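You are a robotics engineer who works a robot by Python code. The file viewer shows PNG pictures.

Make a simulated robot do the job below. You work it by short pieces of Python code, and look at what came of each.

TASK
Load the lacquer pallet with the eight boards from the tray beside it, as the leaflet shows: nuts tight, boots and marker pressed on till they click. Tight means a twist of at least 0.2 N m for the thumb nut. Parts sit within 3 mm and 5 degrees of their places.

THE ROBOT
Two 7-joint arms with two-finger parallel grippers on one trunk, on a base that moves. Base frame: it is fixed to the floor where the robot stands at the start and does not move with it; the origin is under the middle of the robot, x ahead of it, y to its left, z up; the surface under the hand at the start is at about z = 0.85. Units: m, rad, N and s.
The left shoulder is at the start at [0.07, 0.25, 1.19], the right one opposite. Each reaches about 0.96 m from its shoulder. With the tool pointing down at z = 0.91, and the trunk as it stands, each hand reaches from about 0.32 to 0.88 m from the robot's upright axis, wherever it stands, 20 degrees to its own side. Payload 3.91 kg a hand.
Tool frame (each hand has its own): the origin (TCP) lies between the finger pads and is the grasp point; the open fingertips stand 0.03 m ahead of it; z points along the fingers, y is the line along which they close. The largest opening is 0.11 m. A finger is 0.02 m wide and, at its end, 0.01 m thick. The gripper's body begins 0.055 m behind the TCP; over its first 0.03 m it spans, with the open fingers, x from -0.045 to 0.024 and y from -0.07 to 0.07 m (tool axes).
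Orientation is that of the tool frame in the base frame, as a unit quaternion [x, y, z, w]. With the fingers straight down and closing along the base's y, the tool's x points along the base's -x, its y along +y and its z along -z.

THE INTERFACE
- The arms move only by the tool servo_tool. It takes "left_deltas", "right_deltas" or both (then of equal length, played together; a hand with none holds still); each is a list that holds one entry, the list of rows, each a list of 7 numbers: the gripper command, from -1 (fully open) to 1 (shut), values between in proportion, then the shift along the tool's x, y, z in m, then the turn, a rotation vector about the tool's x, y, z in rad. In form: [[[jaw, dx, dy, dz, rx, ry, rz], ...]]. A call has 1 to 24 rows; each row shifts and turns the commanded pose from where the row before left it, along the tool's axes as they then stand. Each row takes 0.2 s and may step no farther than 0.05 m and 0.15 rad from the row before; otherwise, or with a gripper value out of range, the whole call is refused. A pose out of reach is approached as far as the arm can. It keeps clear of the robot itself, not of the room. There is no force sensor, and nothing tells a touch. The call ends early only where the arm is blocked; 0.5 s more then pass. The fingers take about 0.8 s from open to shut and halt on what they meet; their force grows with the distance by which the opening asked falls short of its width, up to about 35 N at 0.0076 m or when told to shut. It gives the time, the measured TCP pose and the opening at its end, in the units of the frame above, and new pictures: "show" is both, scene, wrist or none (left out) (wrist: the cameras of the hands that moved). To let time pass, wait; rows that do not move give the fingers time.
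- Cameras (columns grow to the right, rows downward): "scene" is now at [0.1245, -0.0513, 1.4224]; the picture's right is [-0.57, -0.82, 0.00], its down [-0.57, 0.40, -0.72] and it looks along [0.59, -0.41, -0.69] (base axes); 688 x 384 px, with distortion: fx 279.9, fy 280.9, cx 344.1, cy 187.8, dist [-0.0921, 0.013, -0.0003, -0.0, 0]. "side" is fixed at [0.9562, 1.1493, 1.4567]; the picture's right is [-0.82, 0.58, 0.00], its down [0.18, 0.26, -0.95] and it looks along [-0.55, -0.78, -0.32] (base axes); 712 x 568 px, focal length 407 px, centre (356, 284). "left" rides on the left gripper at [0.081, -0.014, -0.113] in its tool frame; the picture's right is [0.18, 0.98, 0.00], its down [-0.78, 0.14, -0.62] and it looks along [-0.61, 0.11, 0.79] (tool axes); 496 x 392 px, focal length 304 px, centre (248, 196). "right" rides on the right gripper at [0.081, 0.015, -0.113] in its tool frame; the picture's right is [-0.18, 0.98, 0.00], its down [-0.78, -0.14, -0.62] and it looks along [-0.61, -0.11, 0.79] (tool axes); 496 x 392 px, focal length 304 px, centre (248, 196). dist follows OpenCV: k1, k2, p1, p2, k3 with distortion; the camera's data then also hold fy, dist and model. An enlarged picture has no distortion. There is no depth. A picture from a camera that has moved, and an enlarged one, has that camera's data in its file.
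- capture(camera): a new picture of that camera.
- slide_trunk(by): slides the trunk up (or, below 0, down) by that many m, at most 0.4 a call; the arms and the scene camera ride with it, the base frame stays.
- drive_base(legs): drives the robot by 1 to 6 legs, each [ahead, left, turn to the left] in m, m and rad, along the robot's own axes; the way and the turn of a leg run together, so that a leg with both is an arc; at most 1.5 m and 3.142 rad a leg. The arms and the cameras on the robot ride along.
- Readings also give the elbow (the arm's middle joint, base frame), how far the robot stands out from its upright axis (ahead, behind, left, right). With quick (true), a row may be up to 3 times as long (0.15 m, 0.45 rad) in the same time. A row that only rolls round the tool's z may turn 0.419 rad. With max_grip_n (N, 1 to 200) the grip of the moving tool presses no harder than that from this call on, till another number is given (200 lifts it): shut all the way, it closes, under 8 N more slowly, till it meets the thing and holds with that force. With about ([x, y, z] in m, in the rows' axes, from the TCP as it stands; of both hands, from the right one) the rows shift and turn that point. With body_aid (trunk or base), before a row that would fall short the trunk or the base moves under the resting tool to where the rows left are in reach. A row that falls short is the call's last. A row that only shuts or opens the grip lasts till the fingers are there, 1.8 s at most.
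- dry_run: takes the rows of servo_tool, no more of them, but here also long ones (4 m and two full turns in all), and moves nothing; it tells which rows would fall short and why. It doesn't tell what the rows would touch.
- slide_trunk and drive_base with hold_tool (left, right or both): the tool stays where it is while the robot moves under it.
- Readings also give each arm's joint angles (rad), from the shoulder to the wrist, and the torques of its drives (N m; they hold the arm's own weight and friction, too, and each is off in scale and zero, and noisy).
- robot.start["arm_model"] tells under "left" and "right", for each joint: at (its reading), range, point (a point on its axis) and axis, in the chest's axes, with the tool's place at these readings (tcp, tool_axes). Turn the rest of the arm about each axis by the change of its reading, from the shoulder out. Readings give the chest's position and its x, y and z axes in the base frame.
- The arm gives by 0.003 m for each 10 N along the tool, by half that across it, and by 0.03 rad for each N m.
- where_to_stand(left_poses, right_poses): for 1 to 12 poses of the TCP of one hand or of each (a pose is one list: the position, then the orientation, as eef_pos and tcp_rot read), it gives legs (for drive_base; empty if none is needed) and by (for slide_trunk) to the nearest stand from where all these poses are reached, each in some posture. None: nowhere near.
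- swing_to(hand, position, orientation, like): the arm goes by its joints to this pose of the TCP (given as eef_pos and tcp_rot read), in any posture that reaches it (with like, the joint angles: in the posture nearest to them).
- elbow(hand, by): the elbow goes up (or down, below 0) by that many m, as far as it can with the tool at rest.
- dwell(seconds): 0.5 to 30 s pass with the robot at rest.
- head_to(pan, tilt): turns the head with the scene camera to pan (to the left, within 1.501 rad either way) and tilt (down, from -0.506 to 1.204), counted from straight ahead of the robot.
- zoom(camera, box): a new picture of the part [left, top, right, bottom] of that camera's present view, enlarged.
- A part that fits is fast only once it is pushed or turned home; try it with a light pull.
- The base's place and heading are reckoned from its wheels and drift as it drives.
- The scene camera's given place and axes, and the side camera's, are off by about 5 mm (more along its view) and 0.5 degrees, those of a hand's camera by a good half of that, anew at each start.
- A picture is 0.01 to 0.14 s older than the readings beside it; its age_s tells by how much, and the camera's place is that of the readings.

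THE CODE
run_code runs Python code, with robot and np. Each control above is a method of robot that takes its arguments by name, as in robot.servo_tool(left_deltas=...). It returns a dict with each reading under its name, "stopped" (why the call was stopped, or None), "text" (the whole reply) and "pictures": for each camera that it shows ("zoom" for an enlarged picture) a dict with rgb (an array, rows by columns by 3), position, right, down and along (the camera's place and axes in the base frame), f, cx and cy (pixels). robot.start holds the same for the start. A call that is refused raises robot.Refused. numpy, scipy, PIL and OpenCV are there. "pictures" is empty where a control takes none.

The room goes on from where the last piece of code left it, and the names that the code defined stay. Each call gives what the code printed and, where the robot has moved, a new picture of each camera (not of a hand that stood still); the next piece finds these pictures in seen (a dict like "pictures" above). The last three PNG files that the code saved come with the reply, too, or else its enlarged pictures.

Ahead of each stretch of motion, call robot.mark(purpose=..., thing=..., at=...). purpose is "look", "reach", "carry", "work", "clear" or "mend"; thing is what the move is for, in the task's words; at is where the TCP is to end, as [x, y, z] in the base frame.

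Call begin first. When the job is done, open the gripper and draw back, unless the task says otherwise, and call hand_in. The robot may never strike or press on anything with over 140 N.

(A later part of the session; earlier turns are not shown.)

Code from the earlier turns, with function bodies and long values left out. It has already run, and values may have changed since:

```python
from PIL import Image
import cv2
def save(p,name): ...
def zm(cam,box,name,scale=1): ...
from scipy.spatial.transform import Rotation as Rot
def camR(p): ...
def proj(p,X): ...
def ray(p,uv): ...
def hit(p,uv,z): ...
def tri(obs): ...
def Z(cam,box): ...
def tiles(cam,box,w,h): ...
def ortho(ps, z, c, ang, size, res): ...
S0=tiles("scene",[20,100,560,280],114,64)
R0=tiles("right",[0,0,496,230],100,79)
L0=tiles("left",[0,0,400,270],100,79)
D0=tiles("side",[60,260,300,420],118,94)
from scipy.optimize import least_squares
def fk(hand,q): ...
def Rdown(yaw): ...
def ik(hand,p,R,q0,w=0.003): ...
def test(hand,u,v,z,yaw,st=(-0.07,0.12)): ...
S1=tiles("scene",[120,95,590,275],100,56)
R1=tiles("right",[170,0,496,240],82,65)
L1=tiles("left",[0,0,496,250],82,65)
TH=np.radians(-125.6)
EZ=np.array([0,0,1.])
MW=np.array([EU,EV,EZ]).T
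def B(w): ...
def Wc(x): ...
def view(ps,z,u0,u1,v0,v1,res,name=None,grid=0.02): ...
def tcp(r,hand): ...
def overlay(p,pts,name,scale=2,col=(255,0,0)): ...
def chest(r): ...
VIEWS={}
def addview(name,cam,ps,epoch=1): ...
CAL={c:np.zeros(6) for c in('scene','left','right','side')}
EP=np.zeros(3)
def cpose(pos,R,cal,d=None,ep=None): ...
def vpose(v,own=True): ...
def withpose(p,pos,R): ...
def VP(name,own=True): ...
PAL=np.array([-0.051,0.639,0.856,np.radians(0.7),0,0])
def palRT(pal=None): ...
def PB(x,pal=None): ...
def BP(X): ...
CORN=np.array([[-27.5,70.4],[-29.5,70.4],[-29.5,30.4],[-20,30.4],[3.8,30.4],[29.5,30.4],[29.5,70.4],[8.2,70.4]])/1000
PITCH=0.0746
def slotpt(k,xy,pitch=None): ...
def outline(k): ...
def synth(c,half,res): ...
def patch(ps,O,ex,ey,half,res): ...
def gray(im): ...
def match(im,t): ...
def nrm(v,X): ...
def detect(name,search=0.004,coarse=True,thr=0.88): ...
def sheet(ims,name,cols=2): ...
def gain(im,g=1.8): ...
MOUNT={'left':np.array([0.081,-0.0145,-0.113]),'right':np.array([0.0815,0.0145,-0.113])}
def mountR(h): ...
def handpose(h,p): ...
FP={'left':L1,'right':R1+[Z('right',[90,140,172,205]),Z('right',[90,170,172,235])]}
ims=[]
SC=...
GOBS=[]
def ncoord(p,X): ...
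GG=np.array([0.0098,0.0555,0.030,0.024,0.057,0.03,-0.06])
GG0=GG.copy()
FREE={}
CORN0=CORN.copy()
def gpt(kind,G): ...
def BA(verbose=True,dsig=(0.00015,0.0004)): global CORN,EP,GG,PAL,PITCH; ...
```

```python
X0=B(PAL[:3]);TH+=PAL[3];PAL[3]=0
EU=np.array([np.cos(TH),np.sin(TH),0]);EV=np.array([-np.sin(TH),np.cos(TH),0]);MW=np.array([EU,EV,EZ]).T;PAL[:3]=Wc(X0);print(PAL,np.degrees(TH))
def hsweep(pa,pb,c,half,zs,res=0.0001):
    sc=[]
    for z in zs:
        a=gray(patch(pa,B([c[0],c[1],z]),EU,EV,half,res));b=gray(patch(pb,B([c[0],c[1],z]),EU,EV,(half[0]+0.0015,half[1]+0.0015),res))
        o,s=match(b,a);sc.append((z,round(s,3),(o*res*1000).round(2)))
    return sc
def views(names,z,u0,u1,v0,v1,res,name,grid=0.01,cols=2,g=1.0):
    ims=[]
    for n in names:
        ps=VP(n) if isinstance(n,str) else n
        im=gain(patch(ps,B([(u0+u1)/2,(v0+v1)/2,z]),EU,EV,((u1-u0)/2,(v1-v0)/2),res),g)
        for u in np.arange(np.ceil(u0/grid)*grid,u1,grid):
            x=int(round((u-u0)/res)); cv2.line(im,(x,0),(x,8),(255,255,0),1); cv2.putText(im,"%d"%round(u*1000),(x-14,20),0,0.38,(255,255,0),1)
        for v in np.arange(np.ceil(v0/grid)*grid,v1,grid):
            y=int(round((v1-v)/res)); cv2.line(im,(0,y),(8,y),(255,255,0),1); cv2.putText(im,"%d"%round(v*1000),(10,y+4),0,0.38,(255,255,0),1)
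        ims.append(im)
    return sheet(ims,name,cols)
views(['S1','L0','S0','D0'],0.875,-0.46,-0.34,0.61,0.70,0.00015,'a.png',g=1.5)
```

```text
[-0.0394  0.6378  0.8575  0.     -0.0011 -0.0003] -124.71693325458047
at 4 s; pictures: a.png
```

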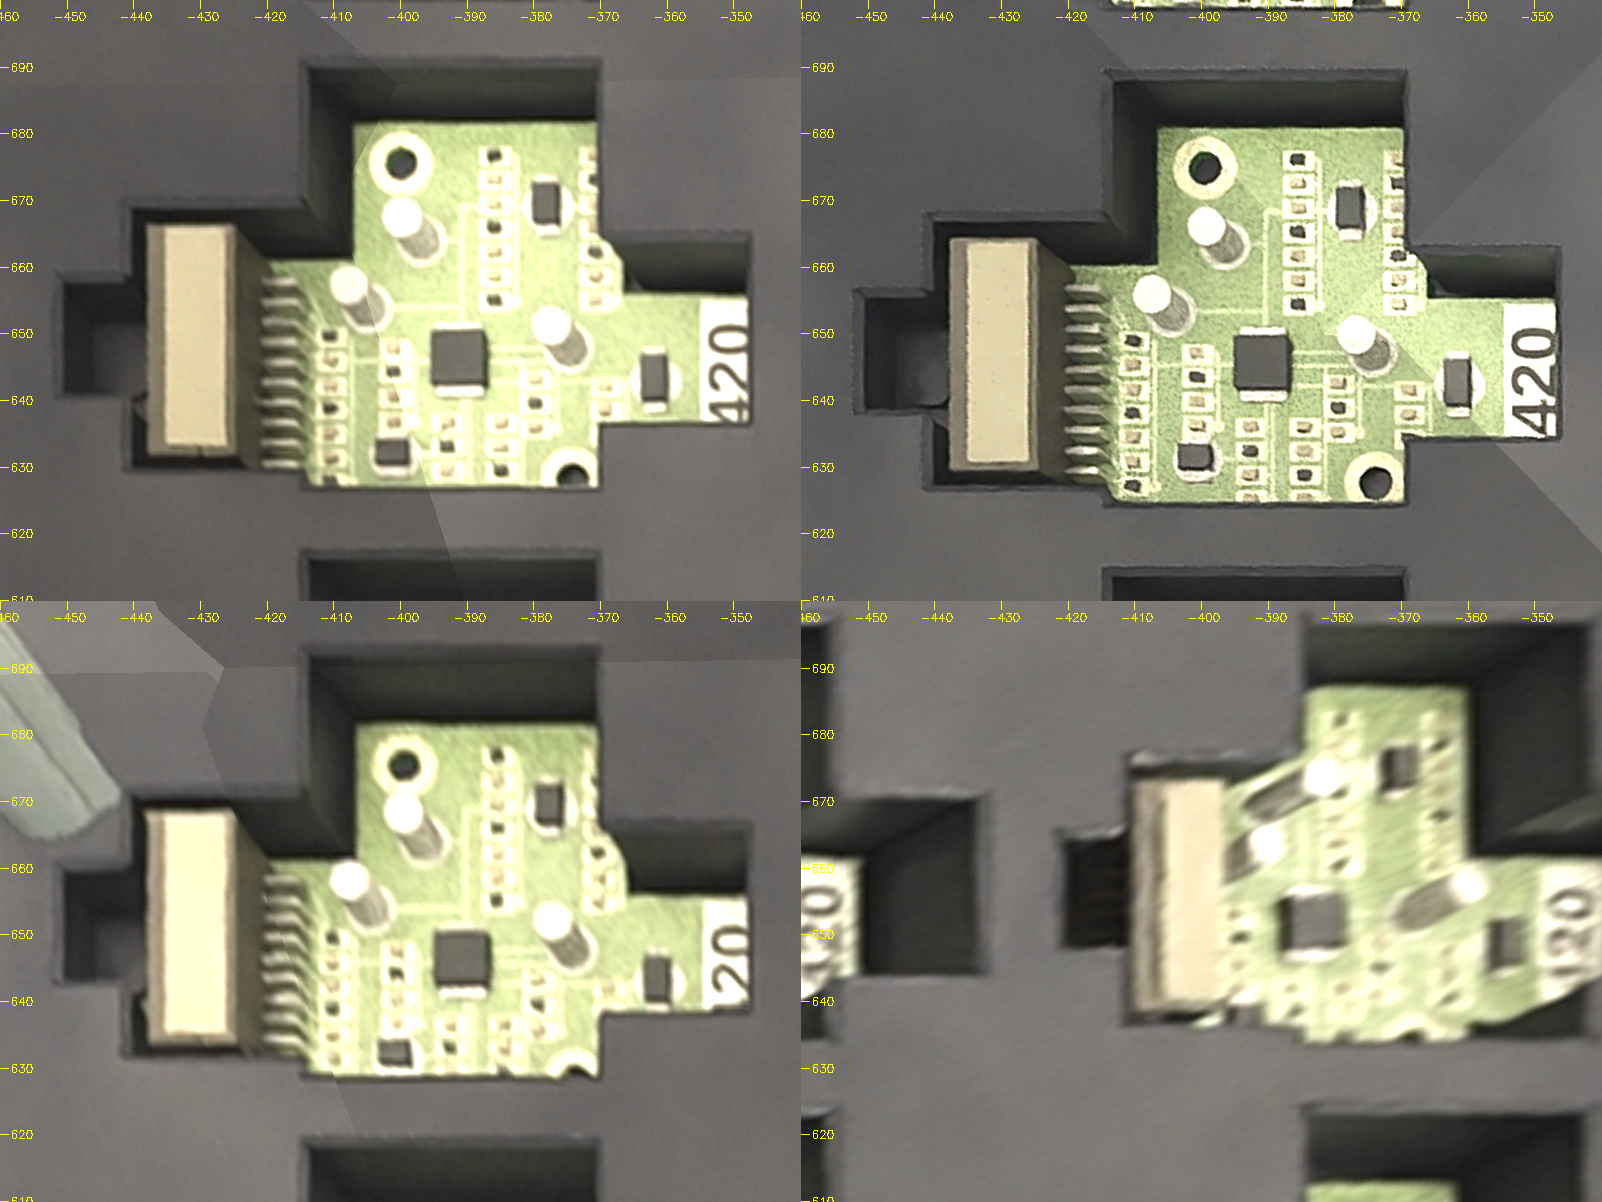

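```python
from scipy.spatial.transform import Slerp
from scipy.interpolate import PchipInterpolator
HEAD=TH+np.pi/2
def RW(yaw,tilt=0,roll=0):
    # yaw deg about the vertical from the bench's 'ahead'; tilt about tool y, roll about tool x
    return Rdown(HEAD+np.radians(yaw))@Rot.from_euler('y',tilt,degrees=True).as_matrix()@Rot.from_euler('x',roll,degrees=True).as_matrix()
GRIP={'left':0.11,'right':0.11};LOG=[];LAST={}
def gcmd(w): return float(np.clip(1-w/0.055,-1,1))
def pose(h):
    return handpose(h,robot.capture(camera=h)['pictures'][h])
def desc(P,R):
    M=MW.T@R; yaw=np.degrees(np.arctan2(M[1,1],M[0,1]))-180; yaw=(yaw+180)%360-180
    e=Rot.from_matrix(RW(yaw).T@R).as_rotvec()
    return 'uvz %s yaw %.2f tilt(x,y) %s'%((Wc(P)*1000).round(2),yaw,np.degrees(e[:2]).round(2))
def mkrows(P0,R0,wps,g0,step=0.04,rstep=0.13,ease=True,minrows=1):
    # wps: list of (bench position, R, opening)
    Ps=[P0]+[B(w[0]) for w in wps];Rs=[R0]+[w[1] for w in wps];Gs=[g0]+[w[2] for w in wps]
    d=[max(np.linalg.norm(Ps[i+1]-Ps[i])/step,Rot.from_matrix(Rs[i].T@Rs[i+1]).magnitude()/rstep,1e-3) for i in range(len(wps))]
    s=np.r_[0,np.cumsum(d)];f=PchipInterpolator(s,np.array(Ps)@MW);sl=Slerp(s,Rot.from_matrix(np.array(Rs)))
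    n=max(int(np.ceil(s[-1]+(1.5 if ease and s[-1]>2 else 0))),minrows)
    while True:
        w=np.ones(n)
        if ease and n>3: w[0]=0.55;w[-1]=0.35;w[-2]=0.75
        t=np.clip(np.r_[0,np.cumsum(w)]/w.sum()*s[-1],0,s[-1]);P=B(f(t));R=sl(t).as_matrix();G=np.interp(t,s,Gs)
        rows=[[gcmd(G[i+1])]+list(R[i].T@(P[i+1]-P[i]))+list(Rot.from_matrix(R[i].T@R[i+1]).as_rotvec()) for i in range(n)]
        a=np.array(rows)
        if np.linalg.norm(a[:,1:4],axis=1).max()<0.0495 and np.linalg.norm(a[:,4:],axis=1).max()<0.149: return [[float(x) for x in r] for r in rows]
        n+=1
def send(h,rows,quiet=False,**kw):
    for i in range(0,len(rows),24):
        r=robot.servo_tool(**{h+'_deltas':[rows[i:i+24]]},**kw)
        if r['stopped']: print('STOPPED',r['stopped']);break
    LAST[h]=r;p=robot.capture(camera=h)['pictures'][h];P,R=handpose(h,p)
    LOG.append((h,np.array(r[h+'_eef_pos']),np.array(r[h+'_tcp_rot']),p['position'],camR(p)))
    if not quiet: print('t %.1f'%r['time'],h,desc(P,R),'w %.1f'%(r[h+'_grip_width']*1000),'q',np.round(r[h+'_joint angles'],2),'tq',np.round(r[h+'_joint torques'],2))
    return r
def go(h,wps,dry=False,step=0.04,rstep=0.13,ease=True,minrows=1,tail=0,**kw):
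    P,R=pose(h);rows=mkrows(P,R,wps,GRIP[h],step,rstep,ease,minrows)
    rows+=[[rows[-1][0],0,0,0,0,0,0]]*tail
    if dry: print(len(rows),robot.dry_run(**{h+'_deltas':[rows[:24]]})['text']);return
    GRIP[h]=wps[-1][2];return send(h,rows,**kw)
print(desc(*pose('left')));print(desc(*pose('right')))
views(['S1'],0.887,-0.60,-0.26,0.50,0.86,0.0003,'a.png',grid=0.02,cols=1,g=1.5)
go('left',[([-0.20,0.62,1.05],RW(0),0.06),([-0.424,0.57,0.97],RW(0),0.016)],dry=True)
```

```text
uvz [  35.53  690.04 1100.82] yaw -1.06 tilt(x,y) [-0.08  0.14]
uvz [ 414.85  545.45 1150.97] yaw -1.06 tilt(x,y) [-0.06  0.15]
14 every row is in reach
at 4 s; pictures: scene, side, a.png
```

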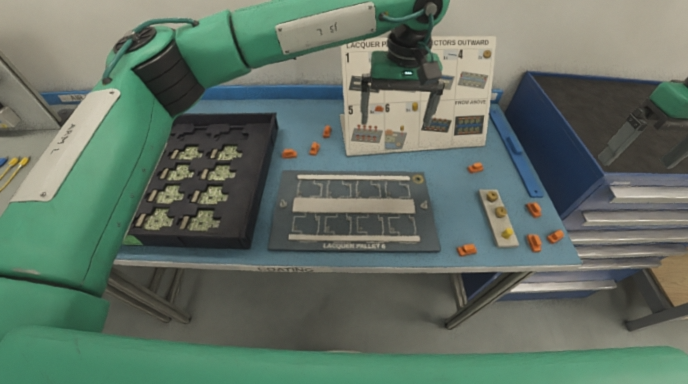

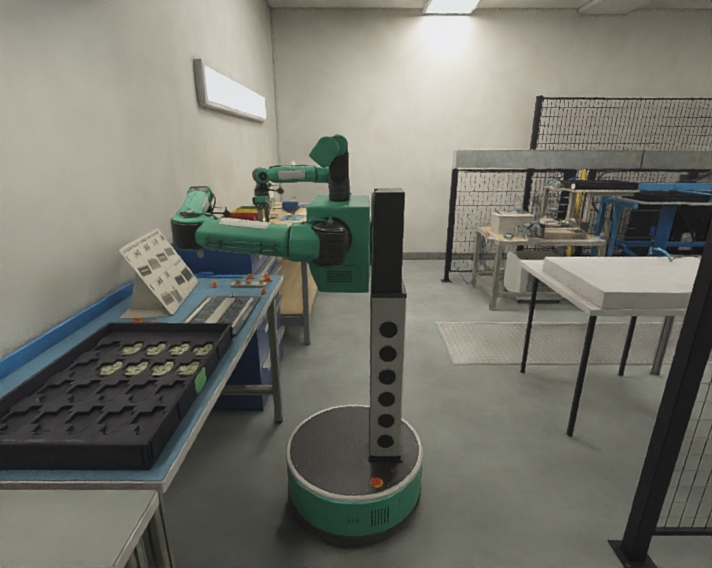

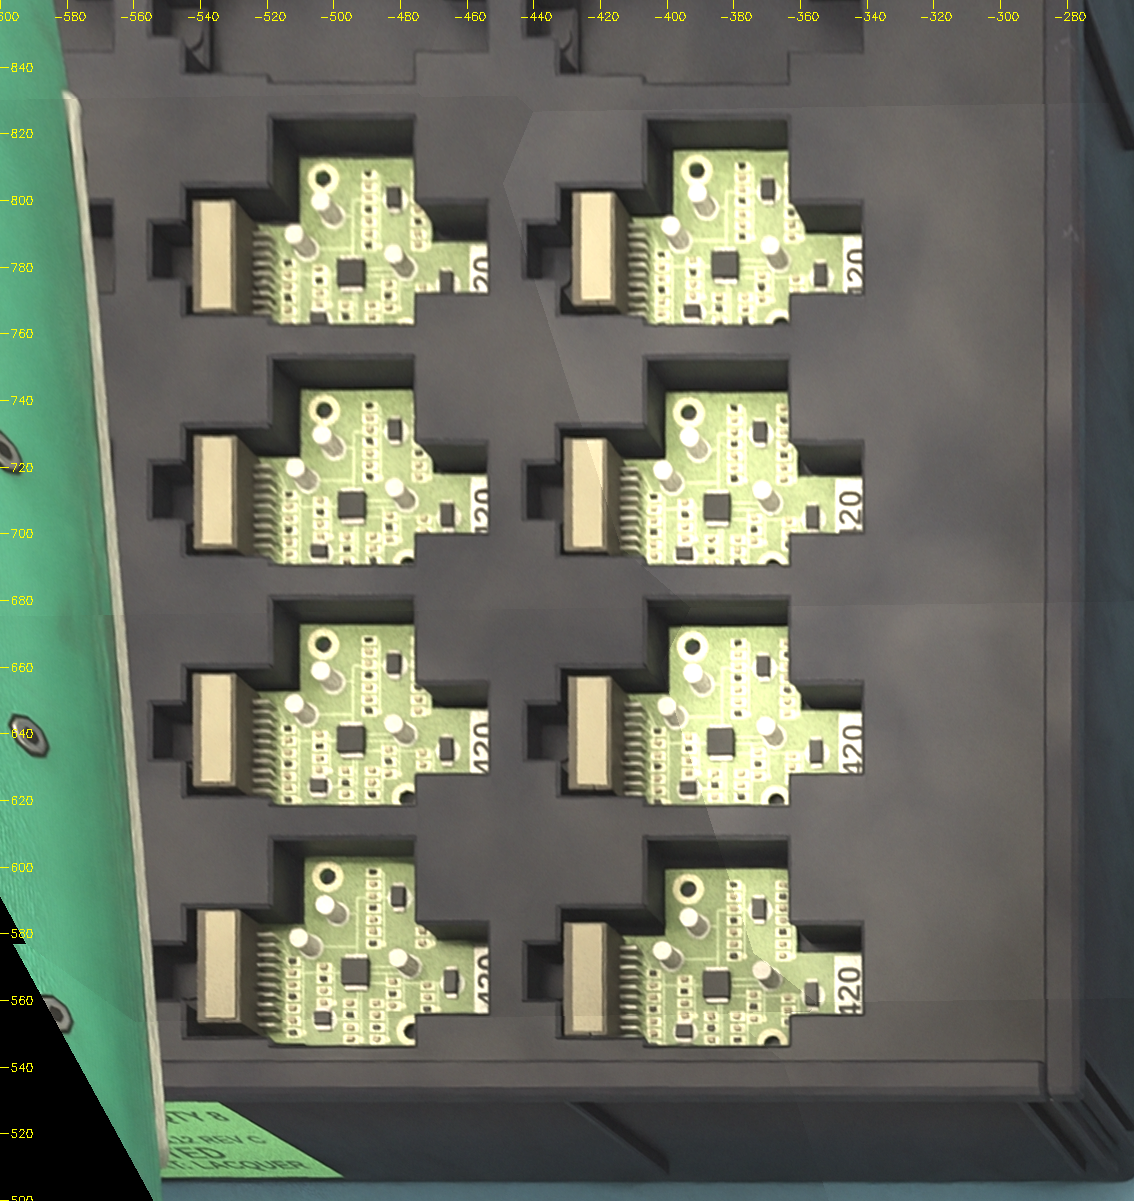

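```python
def boxof(cam,pts,pad=6):
    p=robot.capture(camera=cam)['pictures'][cam];pos,R=cpose(p['position'],camR(p),CAL[cam]);q=withpose(p,pos,R)
    pts=np.asarray(pts);c=(pts-pos)@R;c=c[c[:,2]>0.02];xy=c[:,:2]/c[:,2:]
    if 'dist' in p: r2=(xy**2).sum(1,keepdims=True);xy=xy*(1+p['dist'][0]*r2+p['dist'][1]*r2**2)
    uv=xy*p['f']+[p['cx'],p['cy']];H,W=p['rgb'].shape[:2]
    return [max(0,uv[:,0].min()-pad),max(0,uv[:,1].min()-pad),min(W,uv[:,0].max()+pad),min(H,uv[:,1].max()+pad)],W,H
def shoot(cam,u0,u1,v0,v1,z0,z1=None,name=None,mag=6,ymax=None):
    z1=z0 if z1 is None else z1
    bx,W,H=boxof(cam,[B([u,v,z]) for u in(u0,u1) for v in(v0,v1) for z in(z0,z1)])
    if cam in('left','right'): bx[3]=min(bx[3],270 if ymax is None else ymax)
    w,h=int(np.ceil(W/mag)),int(np.ceil(H/mag))
    for a,b,n,m in((0,2,w,W),(1,3,h,H)):
        if bx[b]-bx[a]<n: c=np.clip((bx[a]+bx[b])/2,n/2,m-n/2);bx[a]=c-n/2;bx[b]=c+n/2
    ps=tiles(cam,bx,w,h)
    if name: addview(name,cam,ps);return VP(name)
    pos,R=cpose(ps[0]['position'],camR(ps[0]),CAL[cam]);return [withpose(p,pos,R) for p in ps]
robot.mark(purpose="reach",thing="first board in the tray",at=list(B([-0.425,0.567,0.91])))
r=go('left',[([-0.13,0.65,1.045],RW(0),0.06)])
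shoot('left',-0.23,0.15,0.55,0.76,0.857,name='L2',mag=4);detect('L2');BA()
```

```text
t 6.2 left uvz [-129.91  647.74 1045.59] yaw -0.20 tilt(x,y) [0.05 0.21] w 59.9 q [ 1.57  0.52 -1.44  1.87 -1.53  1.7  -1.77] tq [22.98 -0.49  9.64 -1.65 -0.04 -0.11 -0.23]
L2 offset [ 0.2675 -0.1683] corners 30
S0 45 rms mm 0.087 d [-0.1455  0.022   0.0399] [ 0.0021  0.0165 -0.0216]
R0 35 rms mm 0.053 d [ 0.2688 -0.0292 -0.1371] [-0.0151 -0.0176  0.002 ]
L0 13 rms mm 0.047 d [-0.0712  0.007   0.0252] [-0.0014  0.0047 -0.0127]
S1 46 rms mm 0.078 d [ 0.137  -0.0169 -0.0523] [-0.0007 -0.018   0.0202]
L1 28 rms mm 0.050 d [-0.2731  0.0283  0.3924] [0.0077 0.0154 0.024 ]
L2 30 rms mm 0.043 d [ 0.0801 -0.0112 -0.1398] [ 0.0069 -0.0104 -0.0243]
gripper res [1.278  1.324  0.7337 0.2072 0.8936 0.4076 1.1949 0.6488 0.2603 0.2488 0.0842 0.418  0.2131 0.3456 0.379  0.2037]
scene [ 1.2866 -2.2362 -6.415 ] [ 0.1164  0.3017 -0.2716] sd [0.9412 1.0316 0.9278] [0.0834 0.078  0.0399]
left [ 1.855  -1.1734  0.3552] [0.3238 0.1005 0.1241] sd [0.1064 0.3023 0.9973] [0.0801 0.0369 0.0258]
right [0.5415 1.5155 1.822 ] [-0.0335 -0.0631 -0.0342] sd [0.1268 0.2997 0.9906] [0.0723 0.041  0.0251]
side [-0.  0.  0.] [-0. -0.  0.] sd [6. 6. 6.] [0.5157 0.5157 0.5157]
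EP [-0.0011 -0.0017  0.0101] PAL [-39.2788 637.3594 858.1079] [ 0.0371 -0.0662 -0.0222] sd [0.1981 0.5471 1.0366 0.6451 0.9879 0.6316] pitch 74.24913938366012 [0.0673] 
G [  9.9031  55.8107  29.9377  22.7887  46.2274  25.3871 -63.9437]
at 6 s; pictures: scene, left, side, 208_zoom.png, 209_zoom.png, 210_zoom.png
```

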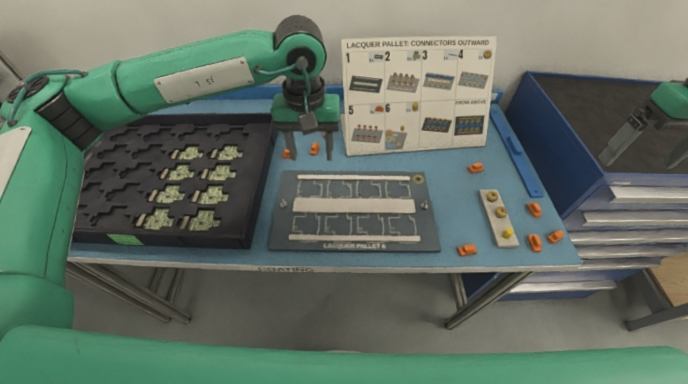

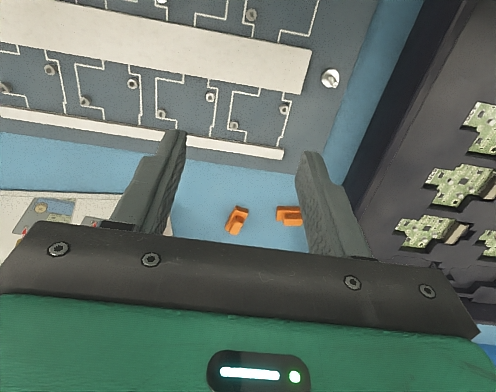

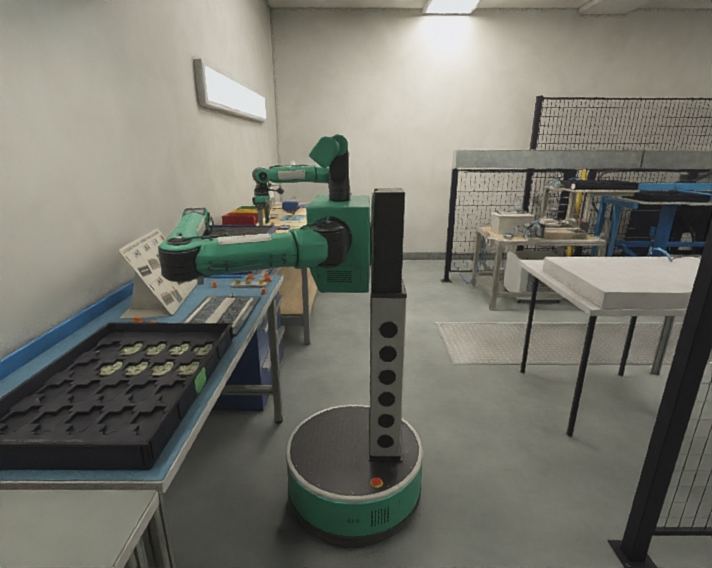

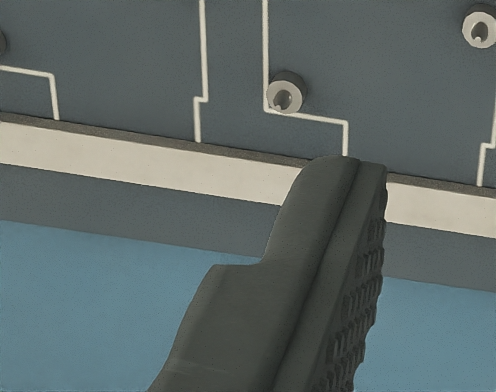

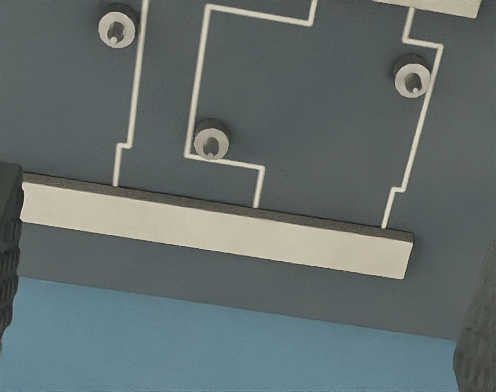

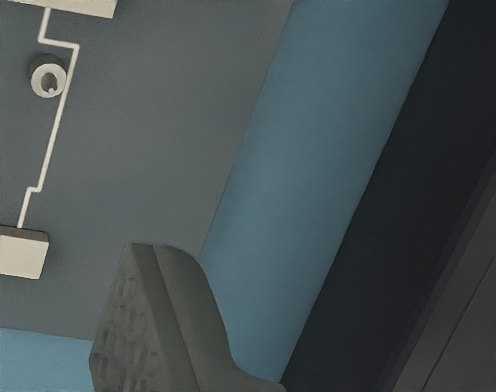

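```python
def tiny(): Image.fromarray(np.zeros((8,8,3),np.uint8)).save('t.png')
shoot('left',-0.25,-0.09,0.79,0.95,0.85,0.88,name='L2b');shoot('left',-0.46,-0.33,0.6,0.83,0.875,name='L2t',mag=4)
zm("scene",[338,35,500,158],'a.png',1.8)
r=go('left',[([-0.36,0.585,0.985],RW(0),0.025),([-0.424,0.568,0.945],RW(0),0.018)])
shoot('left',-0.56,-0.33,0.54,0.68,0.875,0.89,name='L3')
views(['L3'],0.887,-0.46,-0.33,0.53,0.62,0.0001,'b.png',cols=1,g=1.4)
zm('left',[170,70,330,200],'c.png',2)
```

```text
t 9.6 left uvz [-422.26  568.73  946.64] yaw -0.00 tilt(x,y) [ 0.1 -0.4] w 18.0 q [ 1.33  1.33 -1.47  2.19 -1.7   1.49 -2.26] tq [11.93  2.61  8.29 -0.74 -0.12 -0.08 -0.22]
at 10 s; pictures: scene, left, side, a.png, b.png, c.png
```

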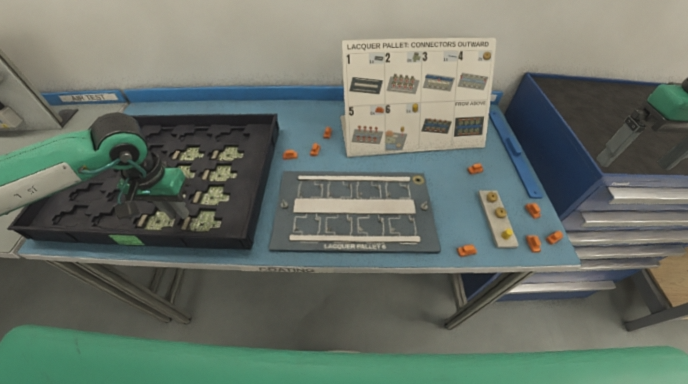

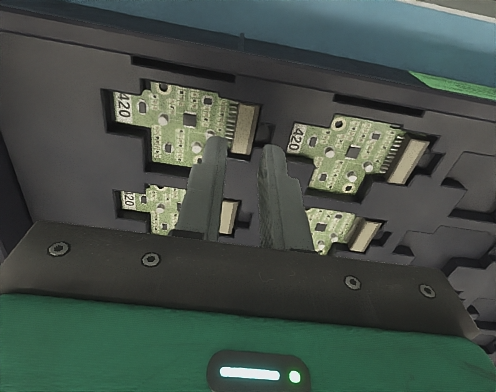

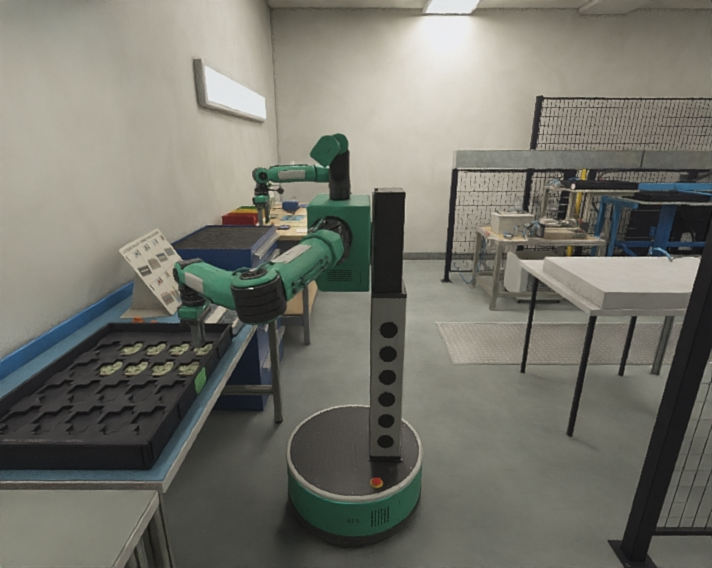

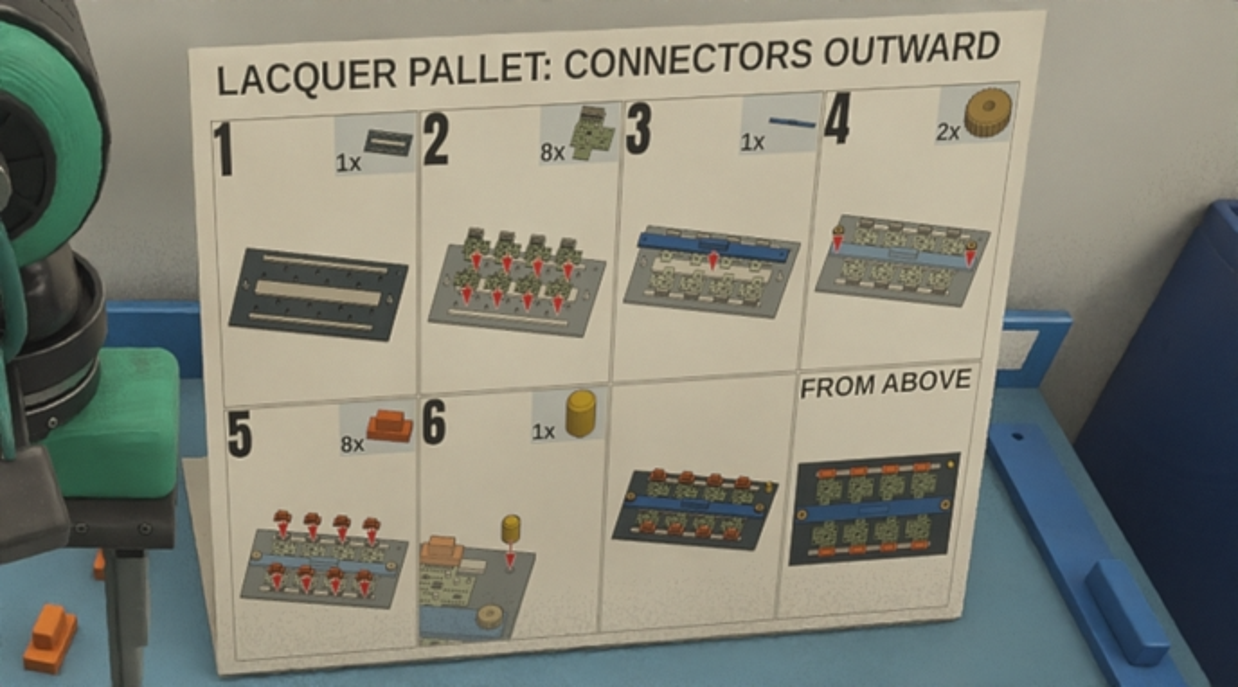

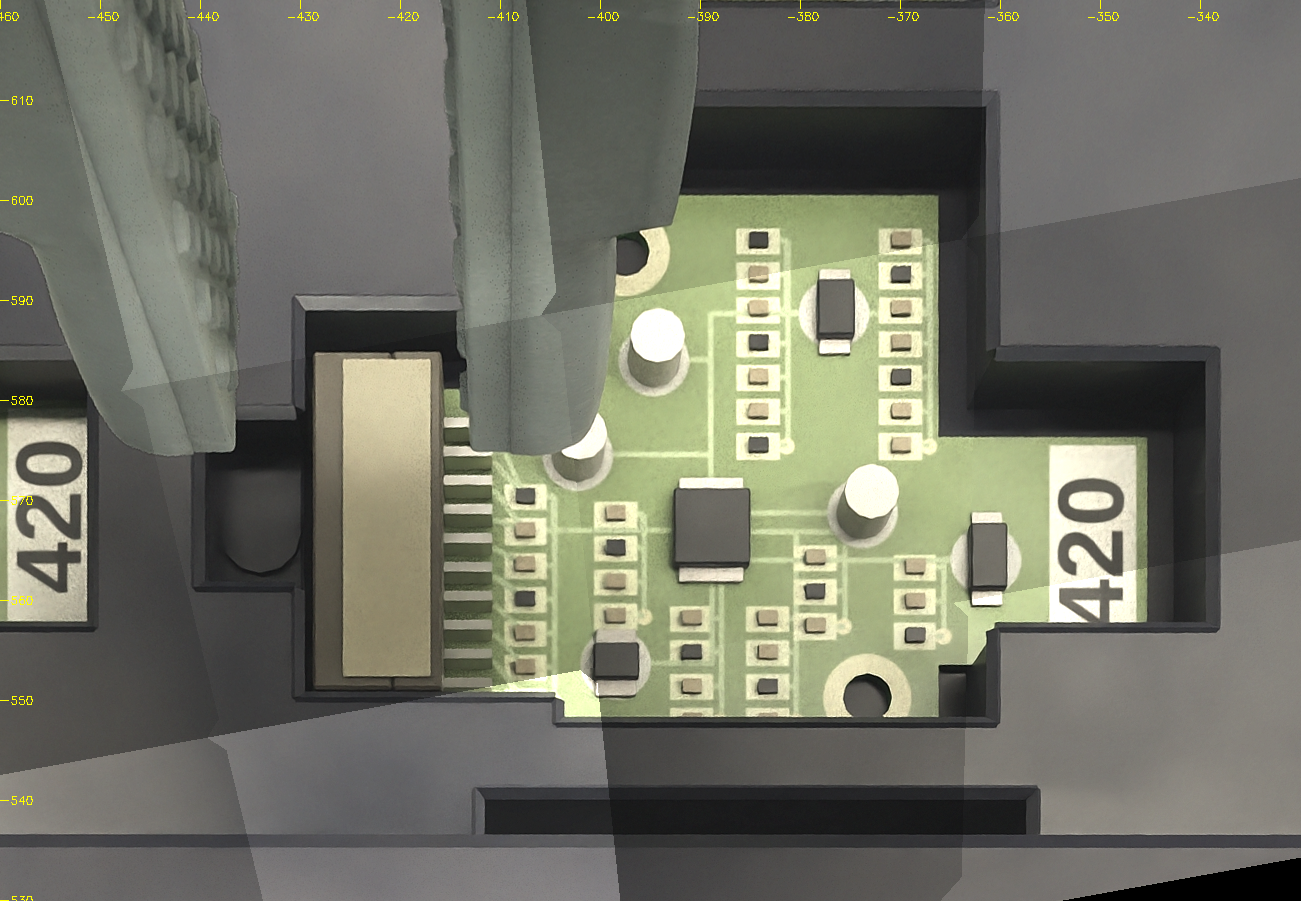

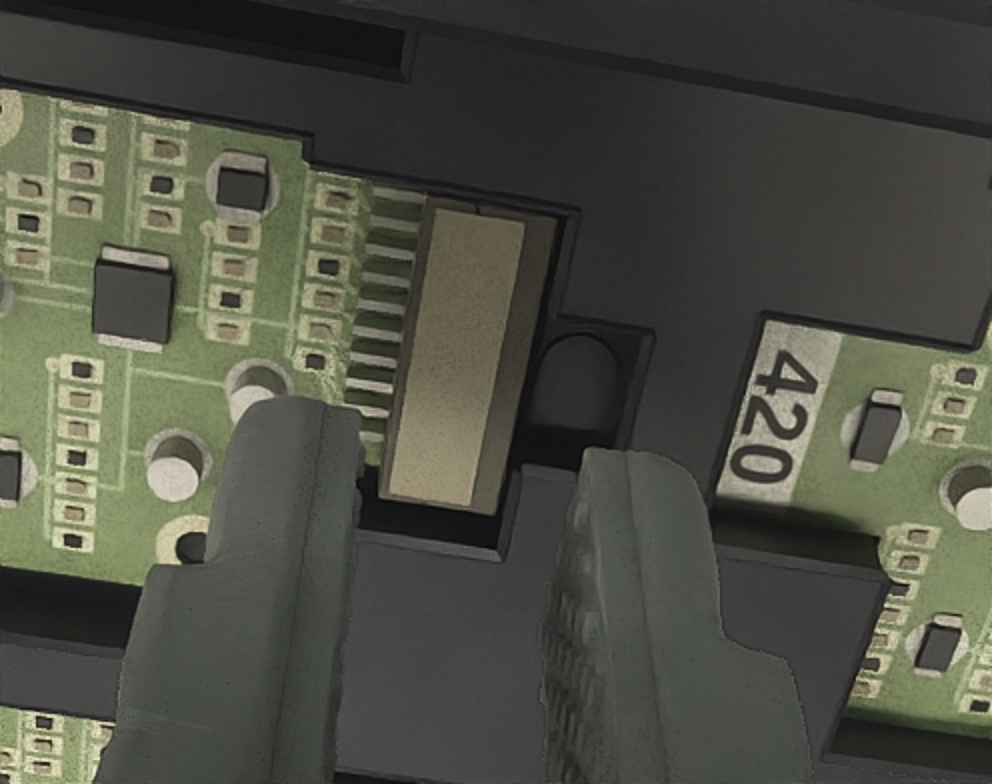

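```python
def track(key,names,w,half,search=0.003,res=0.0001,thr=0.7,add=True,verbose=True):
    # horizontal patch around bench point w, as the first view shows it; matched in the others
    X=B(w);ref=VP(names[0]);obs=[]
    for it in range(2):
        t=gray(patch(ref,X,EU,EV,half,res));obs=[(names[0],X,1)]
        for n in names[1:]:
            im=gray(patch(VP(n),X,EU,EV,(half[0]+search,half[1]+search),res));o,s=match(im,t)
            if s>thr: obs.append((n,X+res*(o[0]*EU+o[1]*EV),s))
        if len(obs)<2: print(key,'no match');return None
        A=np.zeros((3,3));b=np.zeros(3);L=[]
        for n,Y,s in obs:
            c=vpose(VIEWS[n])[0];d=(Y-c)/np.linalg.norm(Y-c);M=(np.eye(3)-np.outer(d,d))/np.linalg.norm(Y-c);A+=M;b+=M@c;L.append((c,d))
        Xn=np.linalg.solve(A,b);c,d=L[0];X=c+d*(Xn[2]-c[2])/d[2]
    if verbose: print(key,(Wc(Xn)*1000).round(2),[(n,round(s,2),round(float(np.linalg.norm(np.cross(Xn-c,d)))*1000,2)) for (n,_,s),(c,d) in zip(obs,L)])
    if add:
        FREE[key]=Xn
        for n,Y,s in obs: VIEWS[n]['obs'][key]=nrm(VIEWS[n],Y)
    return Wc(Xn)
N=['L3','L0','S1','S0']
track(('b','num'),N,[-0.3495,0.566,0.879],(0.004,0.006))
track(('b','row'),N,[-0.3835,0.586,0.879],(0.003,0.008))
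track(('b','row2'),N,[-0.3985,0.561,0.879],(0.003,0.005))
track(('b','cap'),N,[-0.4213,0.583,0.891],(0.0055,0.002),add=False)
track(('b','cap2'),N,[-0.4213,0.568,0.891],(0.0055,0.0163),add=False)
track(('b','foam'),N,[-0.3382,0.5575,0.890],(0.003,0.003),add=False)
views(N,0.891,-0.45,-0.39,0.54,0.60,0.0001,'a.png',g=1.5)
```

```text
('b', 'num') [-350.1   564.67  880.56] [('L3', 1, 0.58), ('L0', 0.76, 0.52), ('S1', 0.72, 1.03)]
('b', 'row') [-383.89  584.22  880.71] [('L3', 1, 0.72), ('L0', 0.85, 0.25), ('S1', 0.81, 0.84), ('S0', 0.73, 1.42)]
('b', 'row2') [-398.81  559.38  880.7 ] [('L3', 1, 0.85), ('L0', 0.86, 0.44), ('S1', 0.87, 1.04), ('S0', 0.86, 1.52)]
('b', 'cap') [-421.44  582.58  890.35] [('L3', 1, 0.7), ('L0', 0.98, 0.23), ('S1', 0.97, 0.99), ('S0', 0.97, 1.53)]
('b', 'cap2') [-421.31  567.51  890.82] [('L3', 1, 0.52), ('L0', 0.8, 0.46), ('S1', 0.84, 1.29)]
('b', 'foam') no match
at 10 s; pictures: a.png
```

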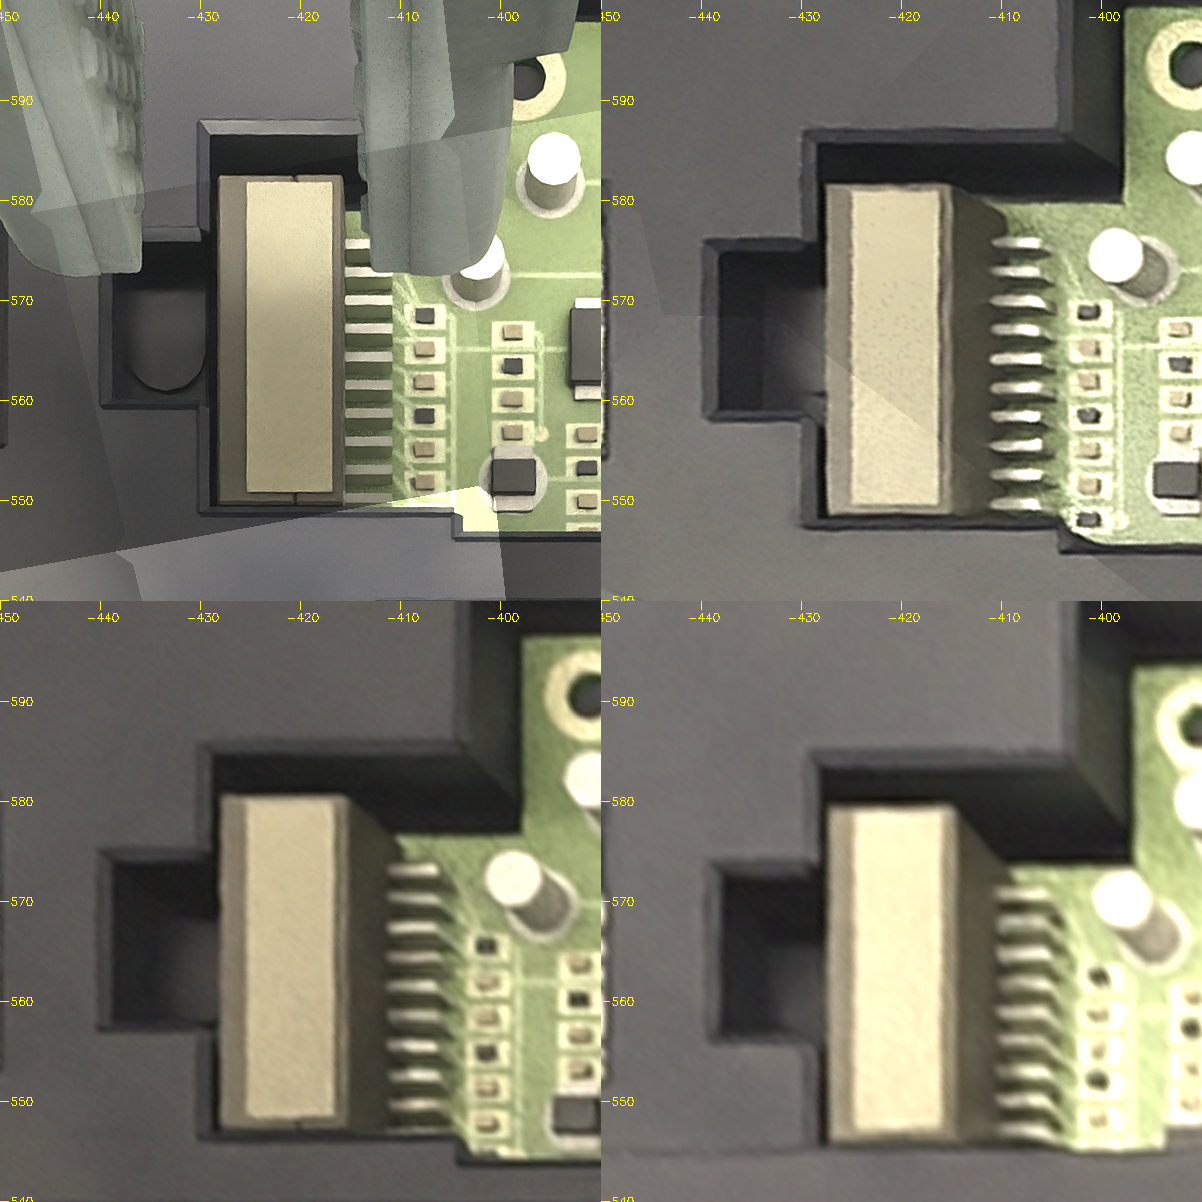

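```python
for i,(du,dv) in enumerate([(0,0.0728),(-0.1115,0.004),(-0.1125,0.0735),(0,0.1435),(0.002,0.2165)]):
    for j,(w,hf) in enumerate((([-0.3839,0.584],(0.003,0.008)),([-0.3988,0.5594],(0.003,0.005)),([-0.3765,0.582],(0.004,0.004)))):
        if j==2: continue
        track(('b',i,j),['S1','L3','L2t','L0','S0'],[w[0]+du,w[1]+dv,0.8805],hf,thr=0.78)
BA(dsig=(0.0005,0.001));print({k:(Wc(v)*1000).round(1) for k,v in FREE.items()});tiny()
```

```text
('b', 0, 0) [-385.47  658.84  877.53] [('S1', 1, 0.22), ('L0', 0.83, 0.07), ('S0', 0.91, 0.1)]
('b', 0, 1) [-400.18  633.87  877.83] [('S1', 1, 0.28), ('L0', 0.9, 0.07), ('S0', 0.96, 0.19)]
('b', 1, 0) [-493.07  587.81  882.44] [('S1', 1, 1.28), ('L3', 0.79, 0.84), ('L0', 0.81, 0.19), ('S0', 0.88, 1.91)]
('b', 1, 1) [-508.62  564.04  881.29] [('S1', 1, 1.5), ('L3', 0.84, 1.12), ('L0', 0.81, 0.44), ('S0', 0.93, 2.02)]
('b', 2, 0) [-498.54  659.52  877.39] [('S1', 1, 0.33), ('L0', 0.78, 0.17), ('S0', 0.92, 0.07)]
('b', 2, 1) [-507.8   631.14  883.66] [('S1', 1, 0.95), ('L3', 0.85, 0.51), ('L0', 0.9, 0.48), ('S0', 0.93, 1.66)]
('b', 3, 0) [-385.32  729.57  877.75] [('S1', 1, 0.3), ('L0', 0.83, 0.11), ('S0', 0.89, 0.12)]
('b', 3, 1) [-400.29  705.13  877.44] [('S1', 1, 0.39), ('L2t', 0.87, 0.03), ('L0', 0.91, 0.17), ('S0', 0.97, 0.14)]
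('b', 4, 0) [-383.8   803.57  877.17] [('S1', 1, 0.24), ('L2t', 0.8, 0.04), ('S0', 0.89, 0.25)]
('b', 4, 1) [-398.34  778.32  877.77] [('S1', 1, 0.2), ('L2t', 0.9, 0.03), ('S0', 0.95, 0.19)]
S0 57 rms mm 0.068 d [-0.3794  0.2353  0.1218] [ 0.0064  0.0083 -0.0147]
R0 35 rms mm 0.041 d [ 1.0868  0.1642 -0.5188] [-0.0115 -0.0217  0.0003]
L0 24 rms mm 0.033 d [-0.4128 -0.4263 -0.0772] [-0.0209  0.0162 -0.0245]
S1 59 rms mm 0.065 d [ 0.3511 -0.2191 -0.1422] [-0.0102 -0.0083  0.0145]
L1 28 rms mm 0.039 d [-0.4262  0.1194  0.7058] [0.0158 0.0094 0.0152]
L2 30 rms mm 0.036 d [ 0.0038 -0.4235 -0.0848] [-0.0108 -0.0112 -0.06  ]
L2t 3 rms mm 0.022 d [ 0.1148 -0.1377  0.0104] [-0.003  -0.0021 -0.0191]
L3 6 rms mm 0.006 d [-0.0567  0.7963  0.055 ] [0.0209 0.0063 0.0365]
gripper res [0.6091 0.5907 0.1984 0.8027 0.312  0.1118 0.4708 0.0848 0.1534 0.2803 0.2412 0.1699 0.0877 0.1686 0.234  0.1429]
scene [ 0.8406 -2.3181 -5.1048] [ 0.172   0.3557 -0.2645] sd [0.9017 1.0064 1.3101] [0.0821 0.0764 0.0554]
left [ 1.9962 -1.3349  0.1192] [0.2291 0.0547 0.1039] sd [0.1296 0.3215 1.1881] [0.0782 0.0453 0.0287]
right [0.3589 1.5082 1.5324] [-0.0095 -0.0029 -0.0354] sd [0.1557 0.3338 1.1804] [0.0843 0.0532 0.0284]
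side [-0.  0.  0.] [0. 0. 0.] sd [6. 6. 6.] [0.5157 0.5157 0.5157]
EP [-0.0007 -0.0017  0.0094] PAL [-38.9611 637.5011 859.6266] [ 0.0204 -0.003  -0.0073] sd [0.3772 0.712  1.2464 0.8567 0.8731 0.6589] pitch 73.98920896833614 [0.112] 
G [  9.929   55.9054  29.9805  23.1832  46.0756  25.301  -64.2883]
{('b', 'num'): array([-350. ,  565.7,  878.8]), ('b', 'row'): array([-384.1,  585.7,  878.9]), ('b', 'row2'): array([-399.2,  560.6,  879. ]), ('b', 0, 0): array([-384. ,  659.3,  878.8]), ('b', 0, 1): array([-398.6,  634.3,  879.2]), ('b', 1, 0): array([-495.3,  590.3,  879. ]), ('b', 1, 1): array([-510.1,  565.5,  879.2]), ('b', 2, 0): array([-496.4,  659.9,  878.9]), ('b', 2, 1): array([-511. ,  635. ,  879.3]), ('b', 3, 0): array([-383.8,  729.8,  879.1]), ('b', 3, 1): array([-398.3,  704.8,  879.5]), ('b', 4, 0): array([-381.3,  802.1,  879.9]), ('b', 4, 1): array([-395.9,  777.2,  880.2])}
at 10 s; pictures: t.png
```

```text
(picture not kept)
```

```python
def pview(ps,c,half,res,g=1.0):
    R,t=palRT();return gain(patch(ps,PB(c),R[:,0],R[:,1],half,res),g)
ims=[]
for n,k in(('L1',3),('L1',0),('L2',2),('L2',0),('R0',7),('S1',3)):
    ps=VP(n)
    for xy in([-0.0235,0.037],[0.0235,0.064]):
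        c=slotpt(k,xy)+[0,0,0.006];im=pview(ps,c,(0.008,0.008),0.00005)
        cv2.drawMarker(im,(160,160),(255,0,0),cv2.MARKER_CROSS,20,1);cv2.circle(im,(160,160),90,(255,0,0),1);cv2.putText(im,n+' %d'%k,(5,15),0,0.5,(255,255,0));ims.append(im)
sheet(ims,'a.png',4)
views(['L3'],0.879,-0.55,-0.33,0.535,0.615,0.000125,'b.png',cols=1,g=1.2)
print(CORN*1000)
```

```text
[[-27.078   69.9992]
 [-29.5     70.4   ]
 [-29.3976  29.9447]
 [-19.9237  29.9318]
 [  3.8945  29.9456]
 [ 29.4116  29.9572]
 [ 29.4534  70.0287]
 [  8.9281  70.0096]]
at 10 s; pictures: a.png, b.png
```

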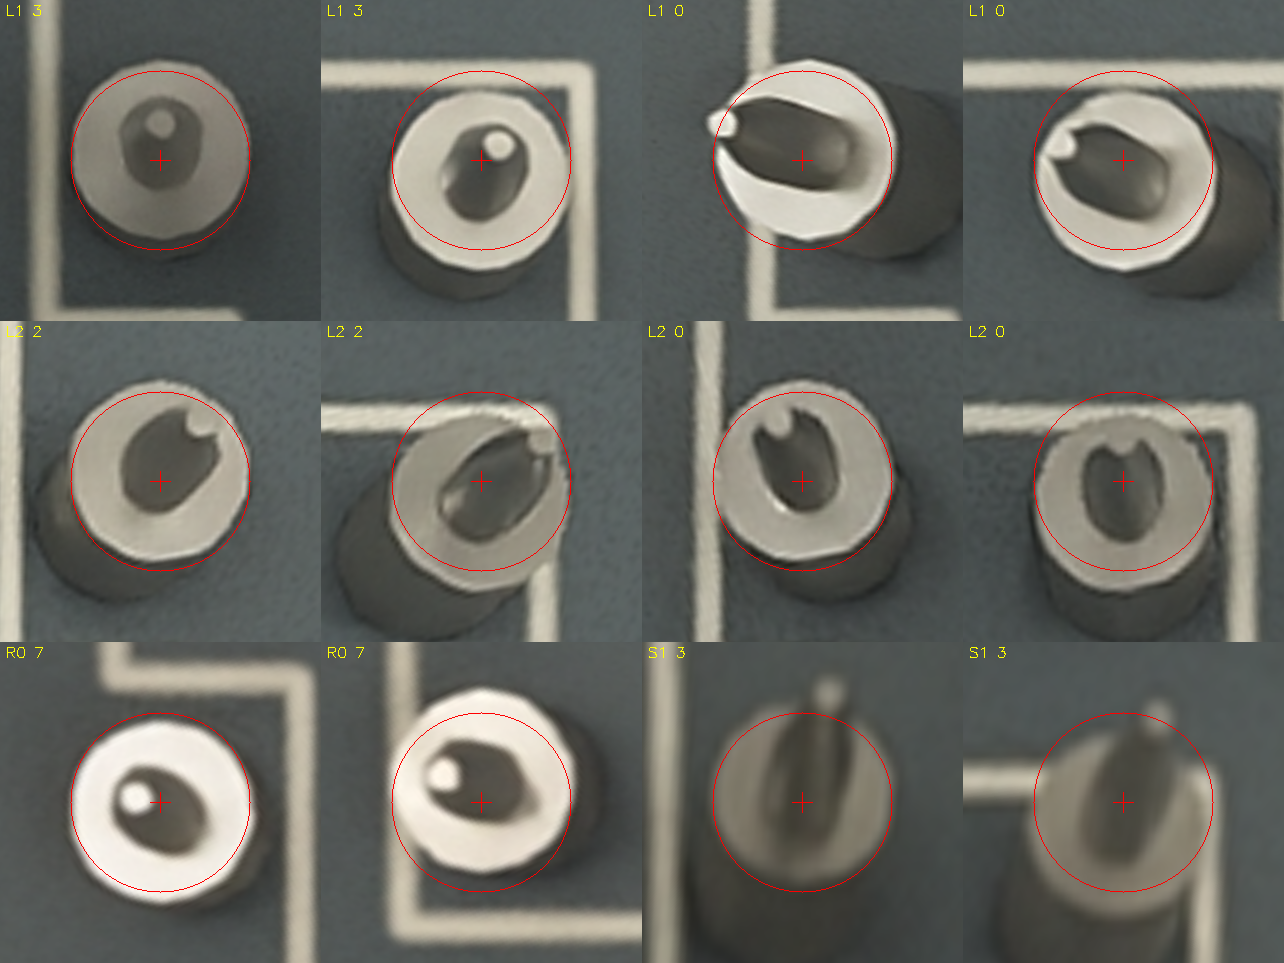

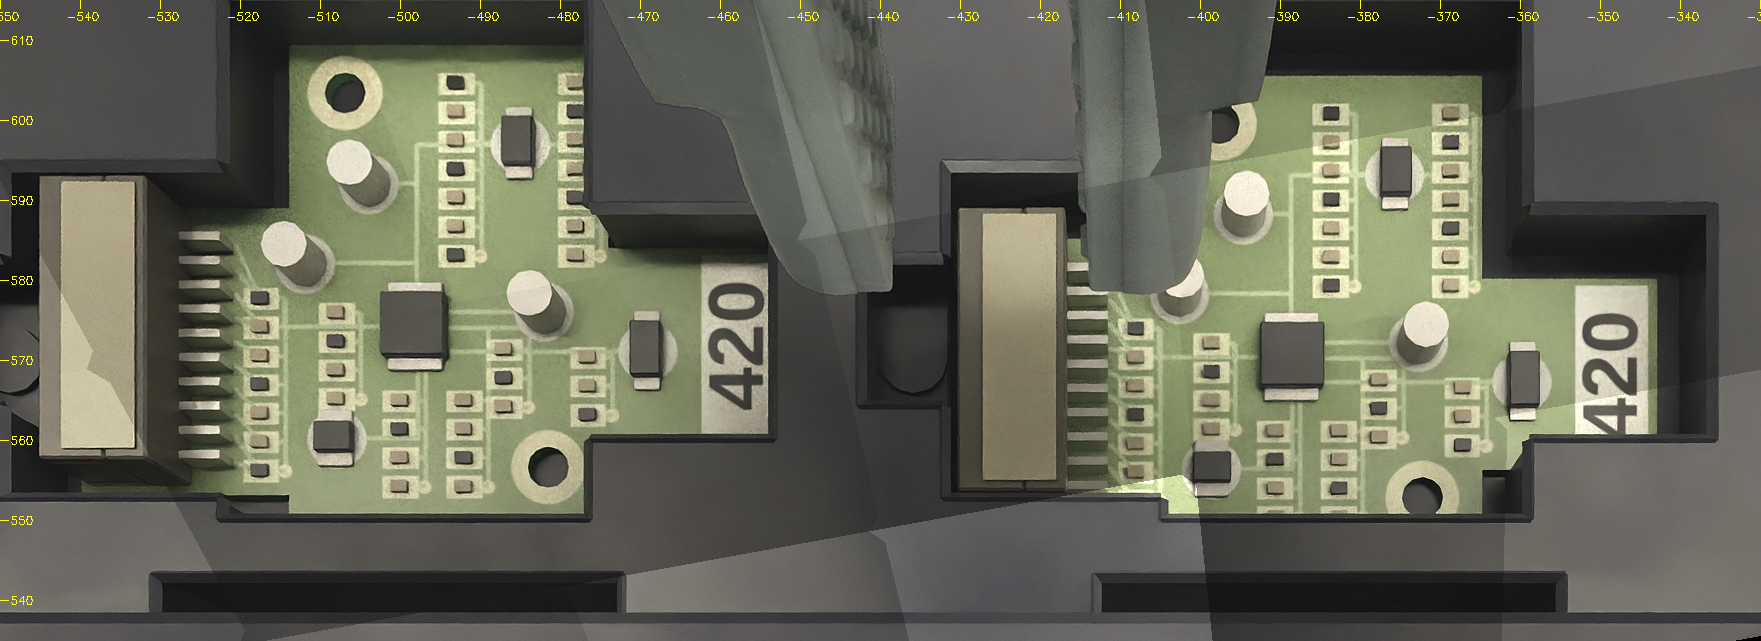

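```python
PINS=np.array([[-0.02345,0.0375],[0.0235,0.063]])
def handof(h,p):
    # p: a corrected picture
    pos,Rm=cpose(MOUNT[h],mountR(h),CAL[h]);R=camR(p)@Rm.T;return p['position']-R@pos,R
def go(h,wps,frm=None,dry=False,step=0.04,rstep=0.13,ease=True,minrows=1,tail=0,**kw):
    P,R=pose(h) if frm is None else frm
    rows=mkrows(P,R,wps,GRIP[h],step,rstep,ease,minrows)
    rows+=[[rows[-1][0],0,0,0,0,0,0]]*tail
    if dry: print(len(rows),robot.dry_run(**{h+'_deltas':[rows[:24]]})['text']);return
    GRIP[h]=wps[-1][2];return send(h,rows,**kw)
print('now',desc(*pose('left')));f=handof('left',VP('L3')[0]);print('L3',desc(*f))
r=go('left',[([-0.4224,0.568,0.930],RW(0),0.016),([-0.4224,0.568,0.917],RW(0),0.016)],frm=f,step=0.008,tail=1)
ps=shoot('left',-0.45,-0.34,0.545,0.61,0.879,0.89,name='L4')
views(['L4'],0.8905,-0.46,-0.33,0.53,0.62,0.0001,'b.png',cols=1,g=1.4)
zm('left',[195,115,295,194],'c.png',2)
bx,_,_=boxof('side',[B([-0.422,0.568,0.895])]);cx,cy=(bx[0]+bx[2])/2,(bx[1]+bx[3])/2
zm('side',[cx-40,cy-32,cx+40,cy+32],'a.png',1.3)
```

```text
now uvz [-422.26  568.73  946.64] yaw -0.00 tilt(x,y) [ 0.1 -0.4]
L3 uvz [-422.96  568.19  946.68] yaw 0.03 tilt(x,y) [ 0.08 -0.38]
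t 11.1 left uvz [-423.82  567.83  917.89] yaw 0.03 tilt(x,y) [0.22 0.18] w 15.9 q [ 1.28  1.31 -1.49  2.17 -1.75  1.44 -2.26] tq [11.36  4.56  7.57  0.22 -0.01  0.17 -0.22]
at 11 s; pictures: scene, left, side, b.png, c.png, a.png
```

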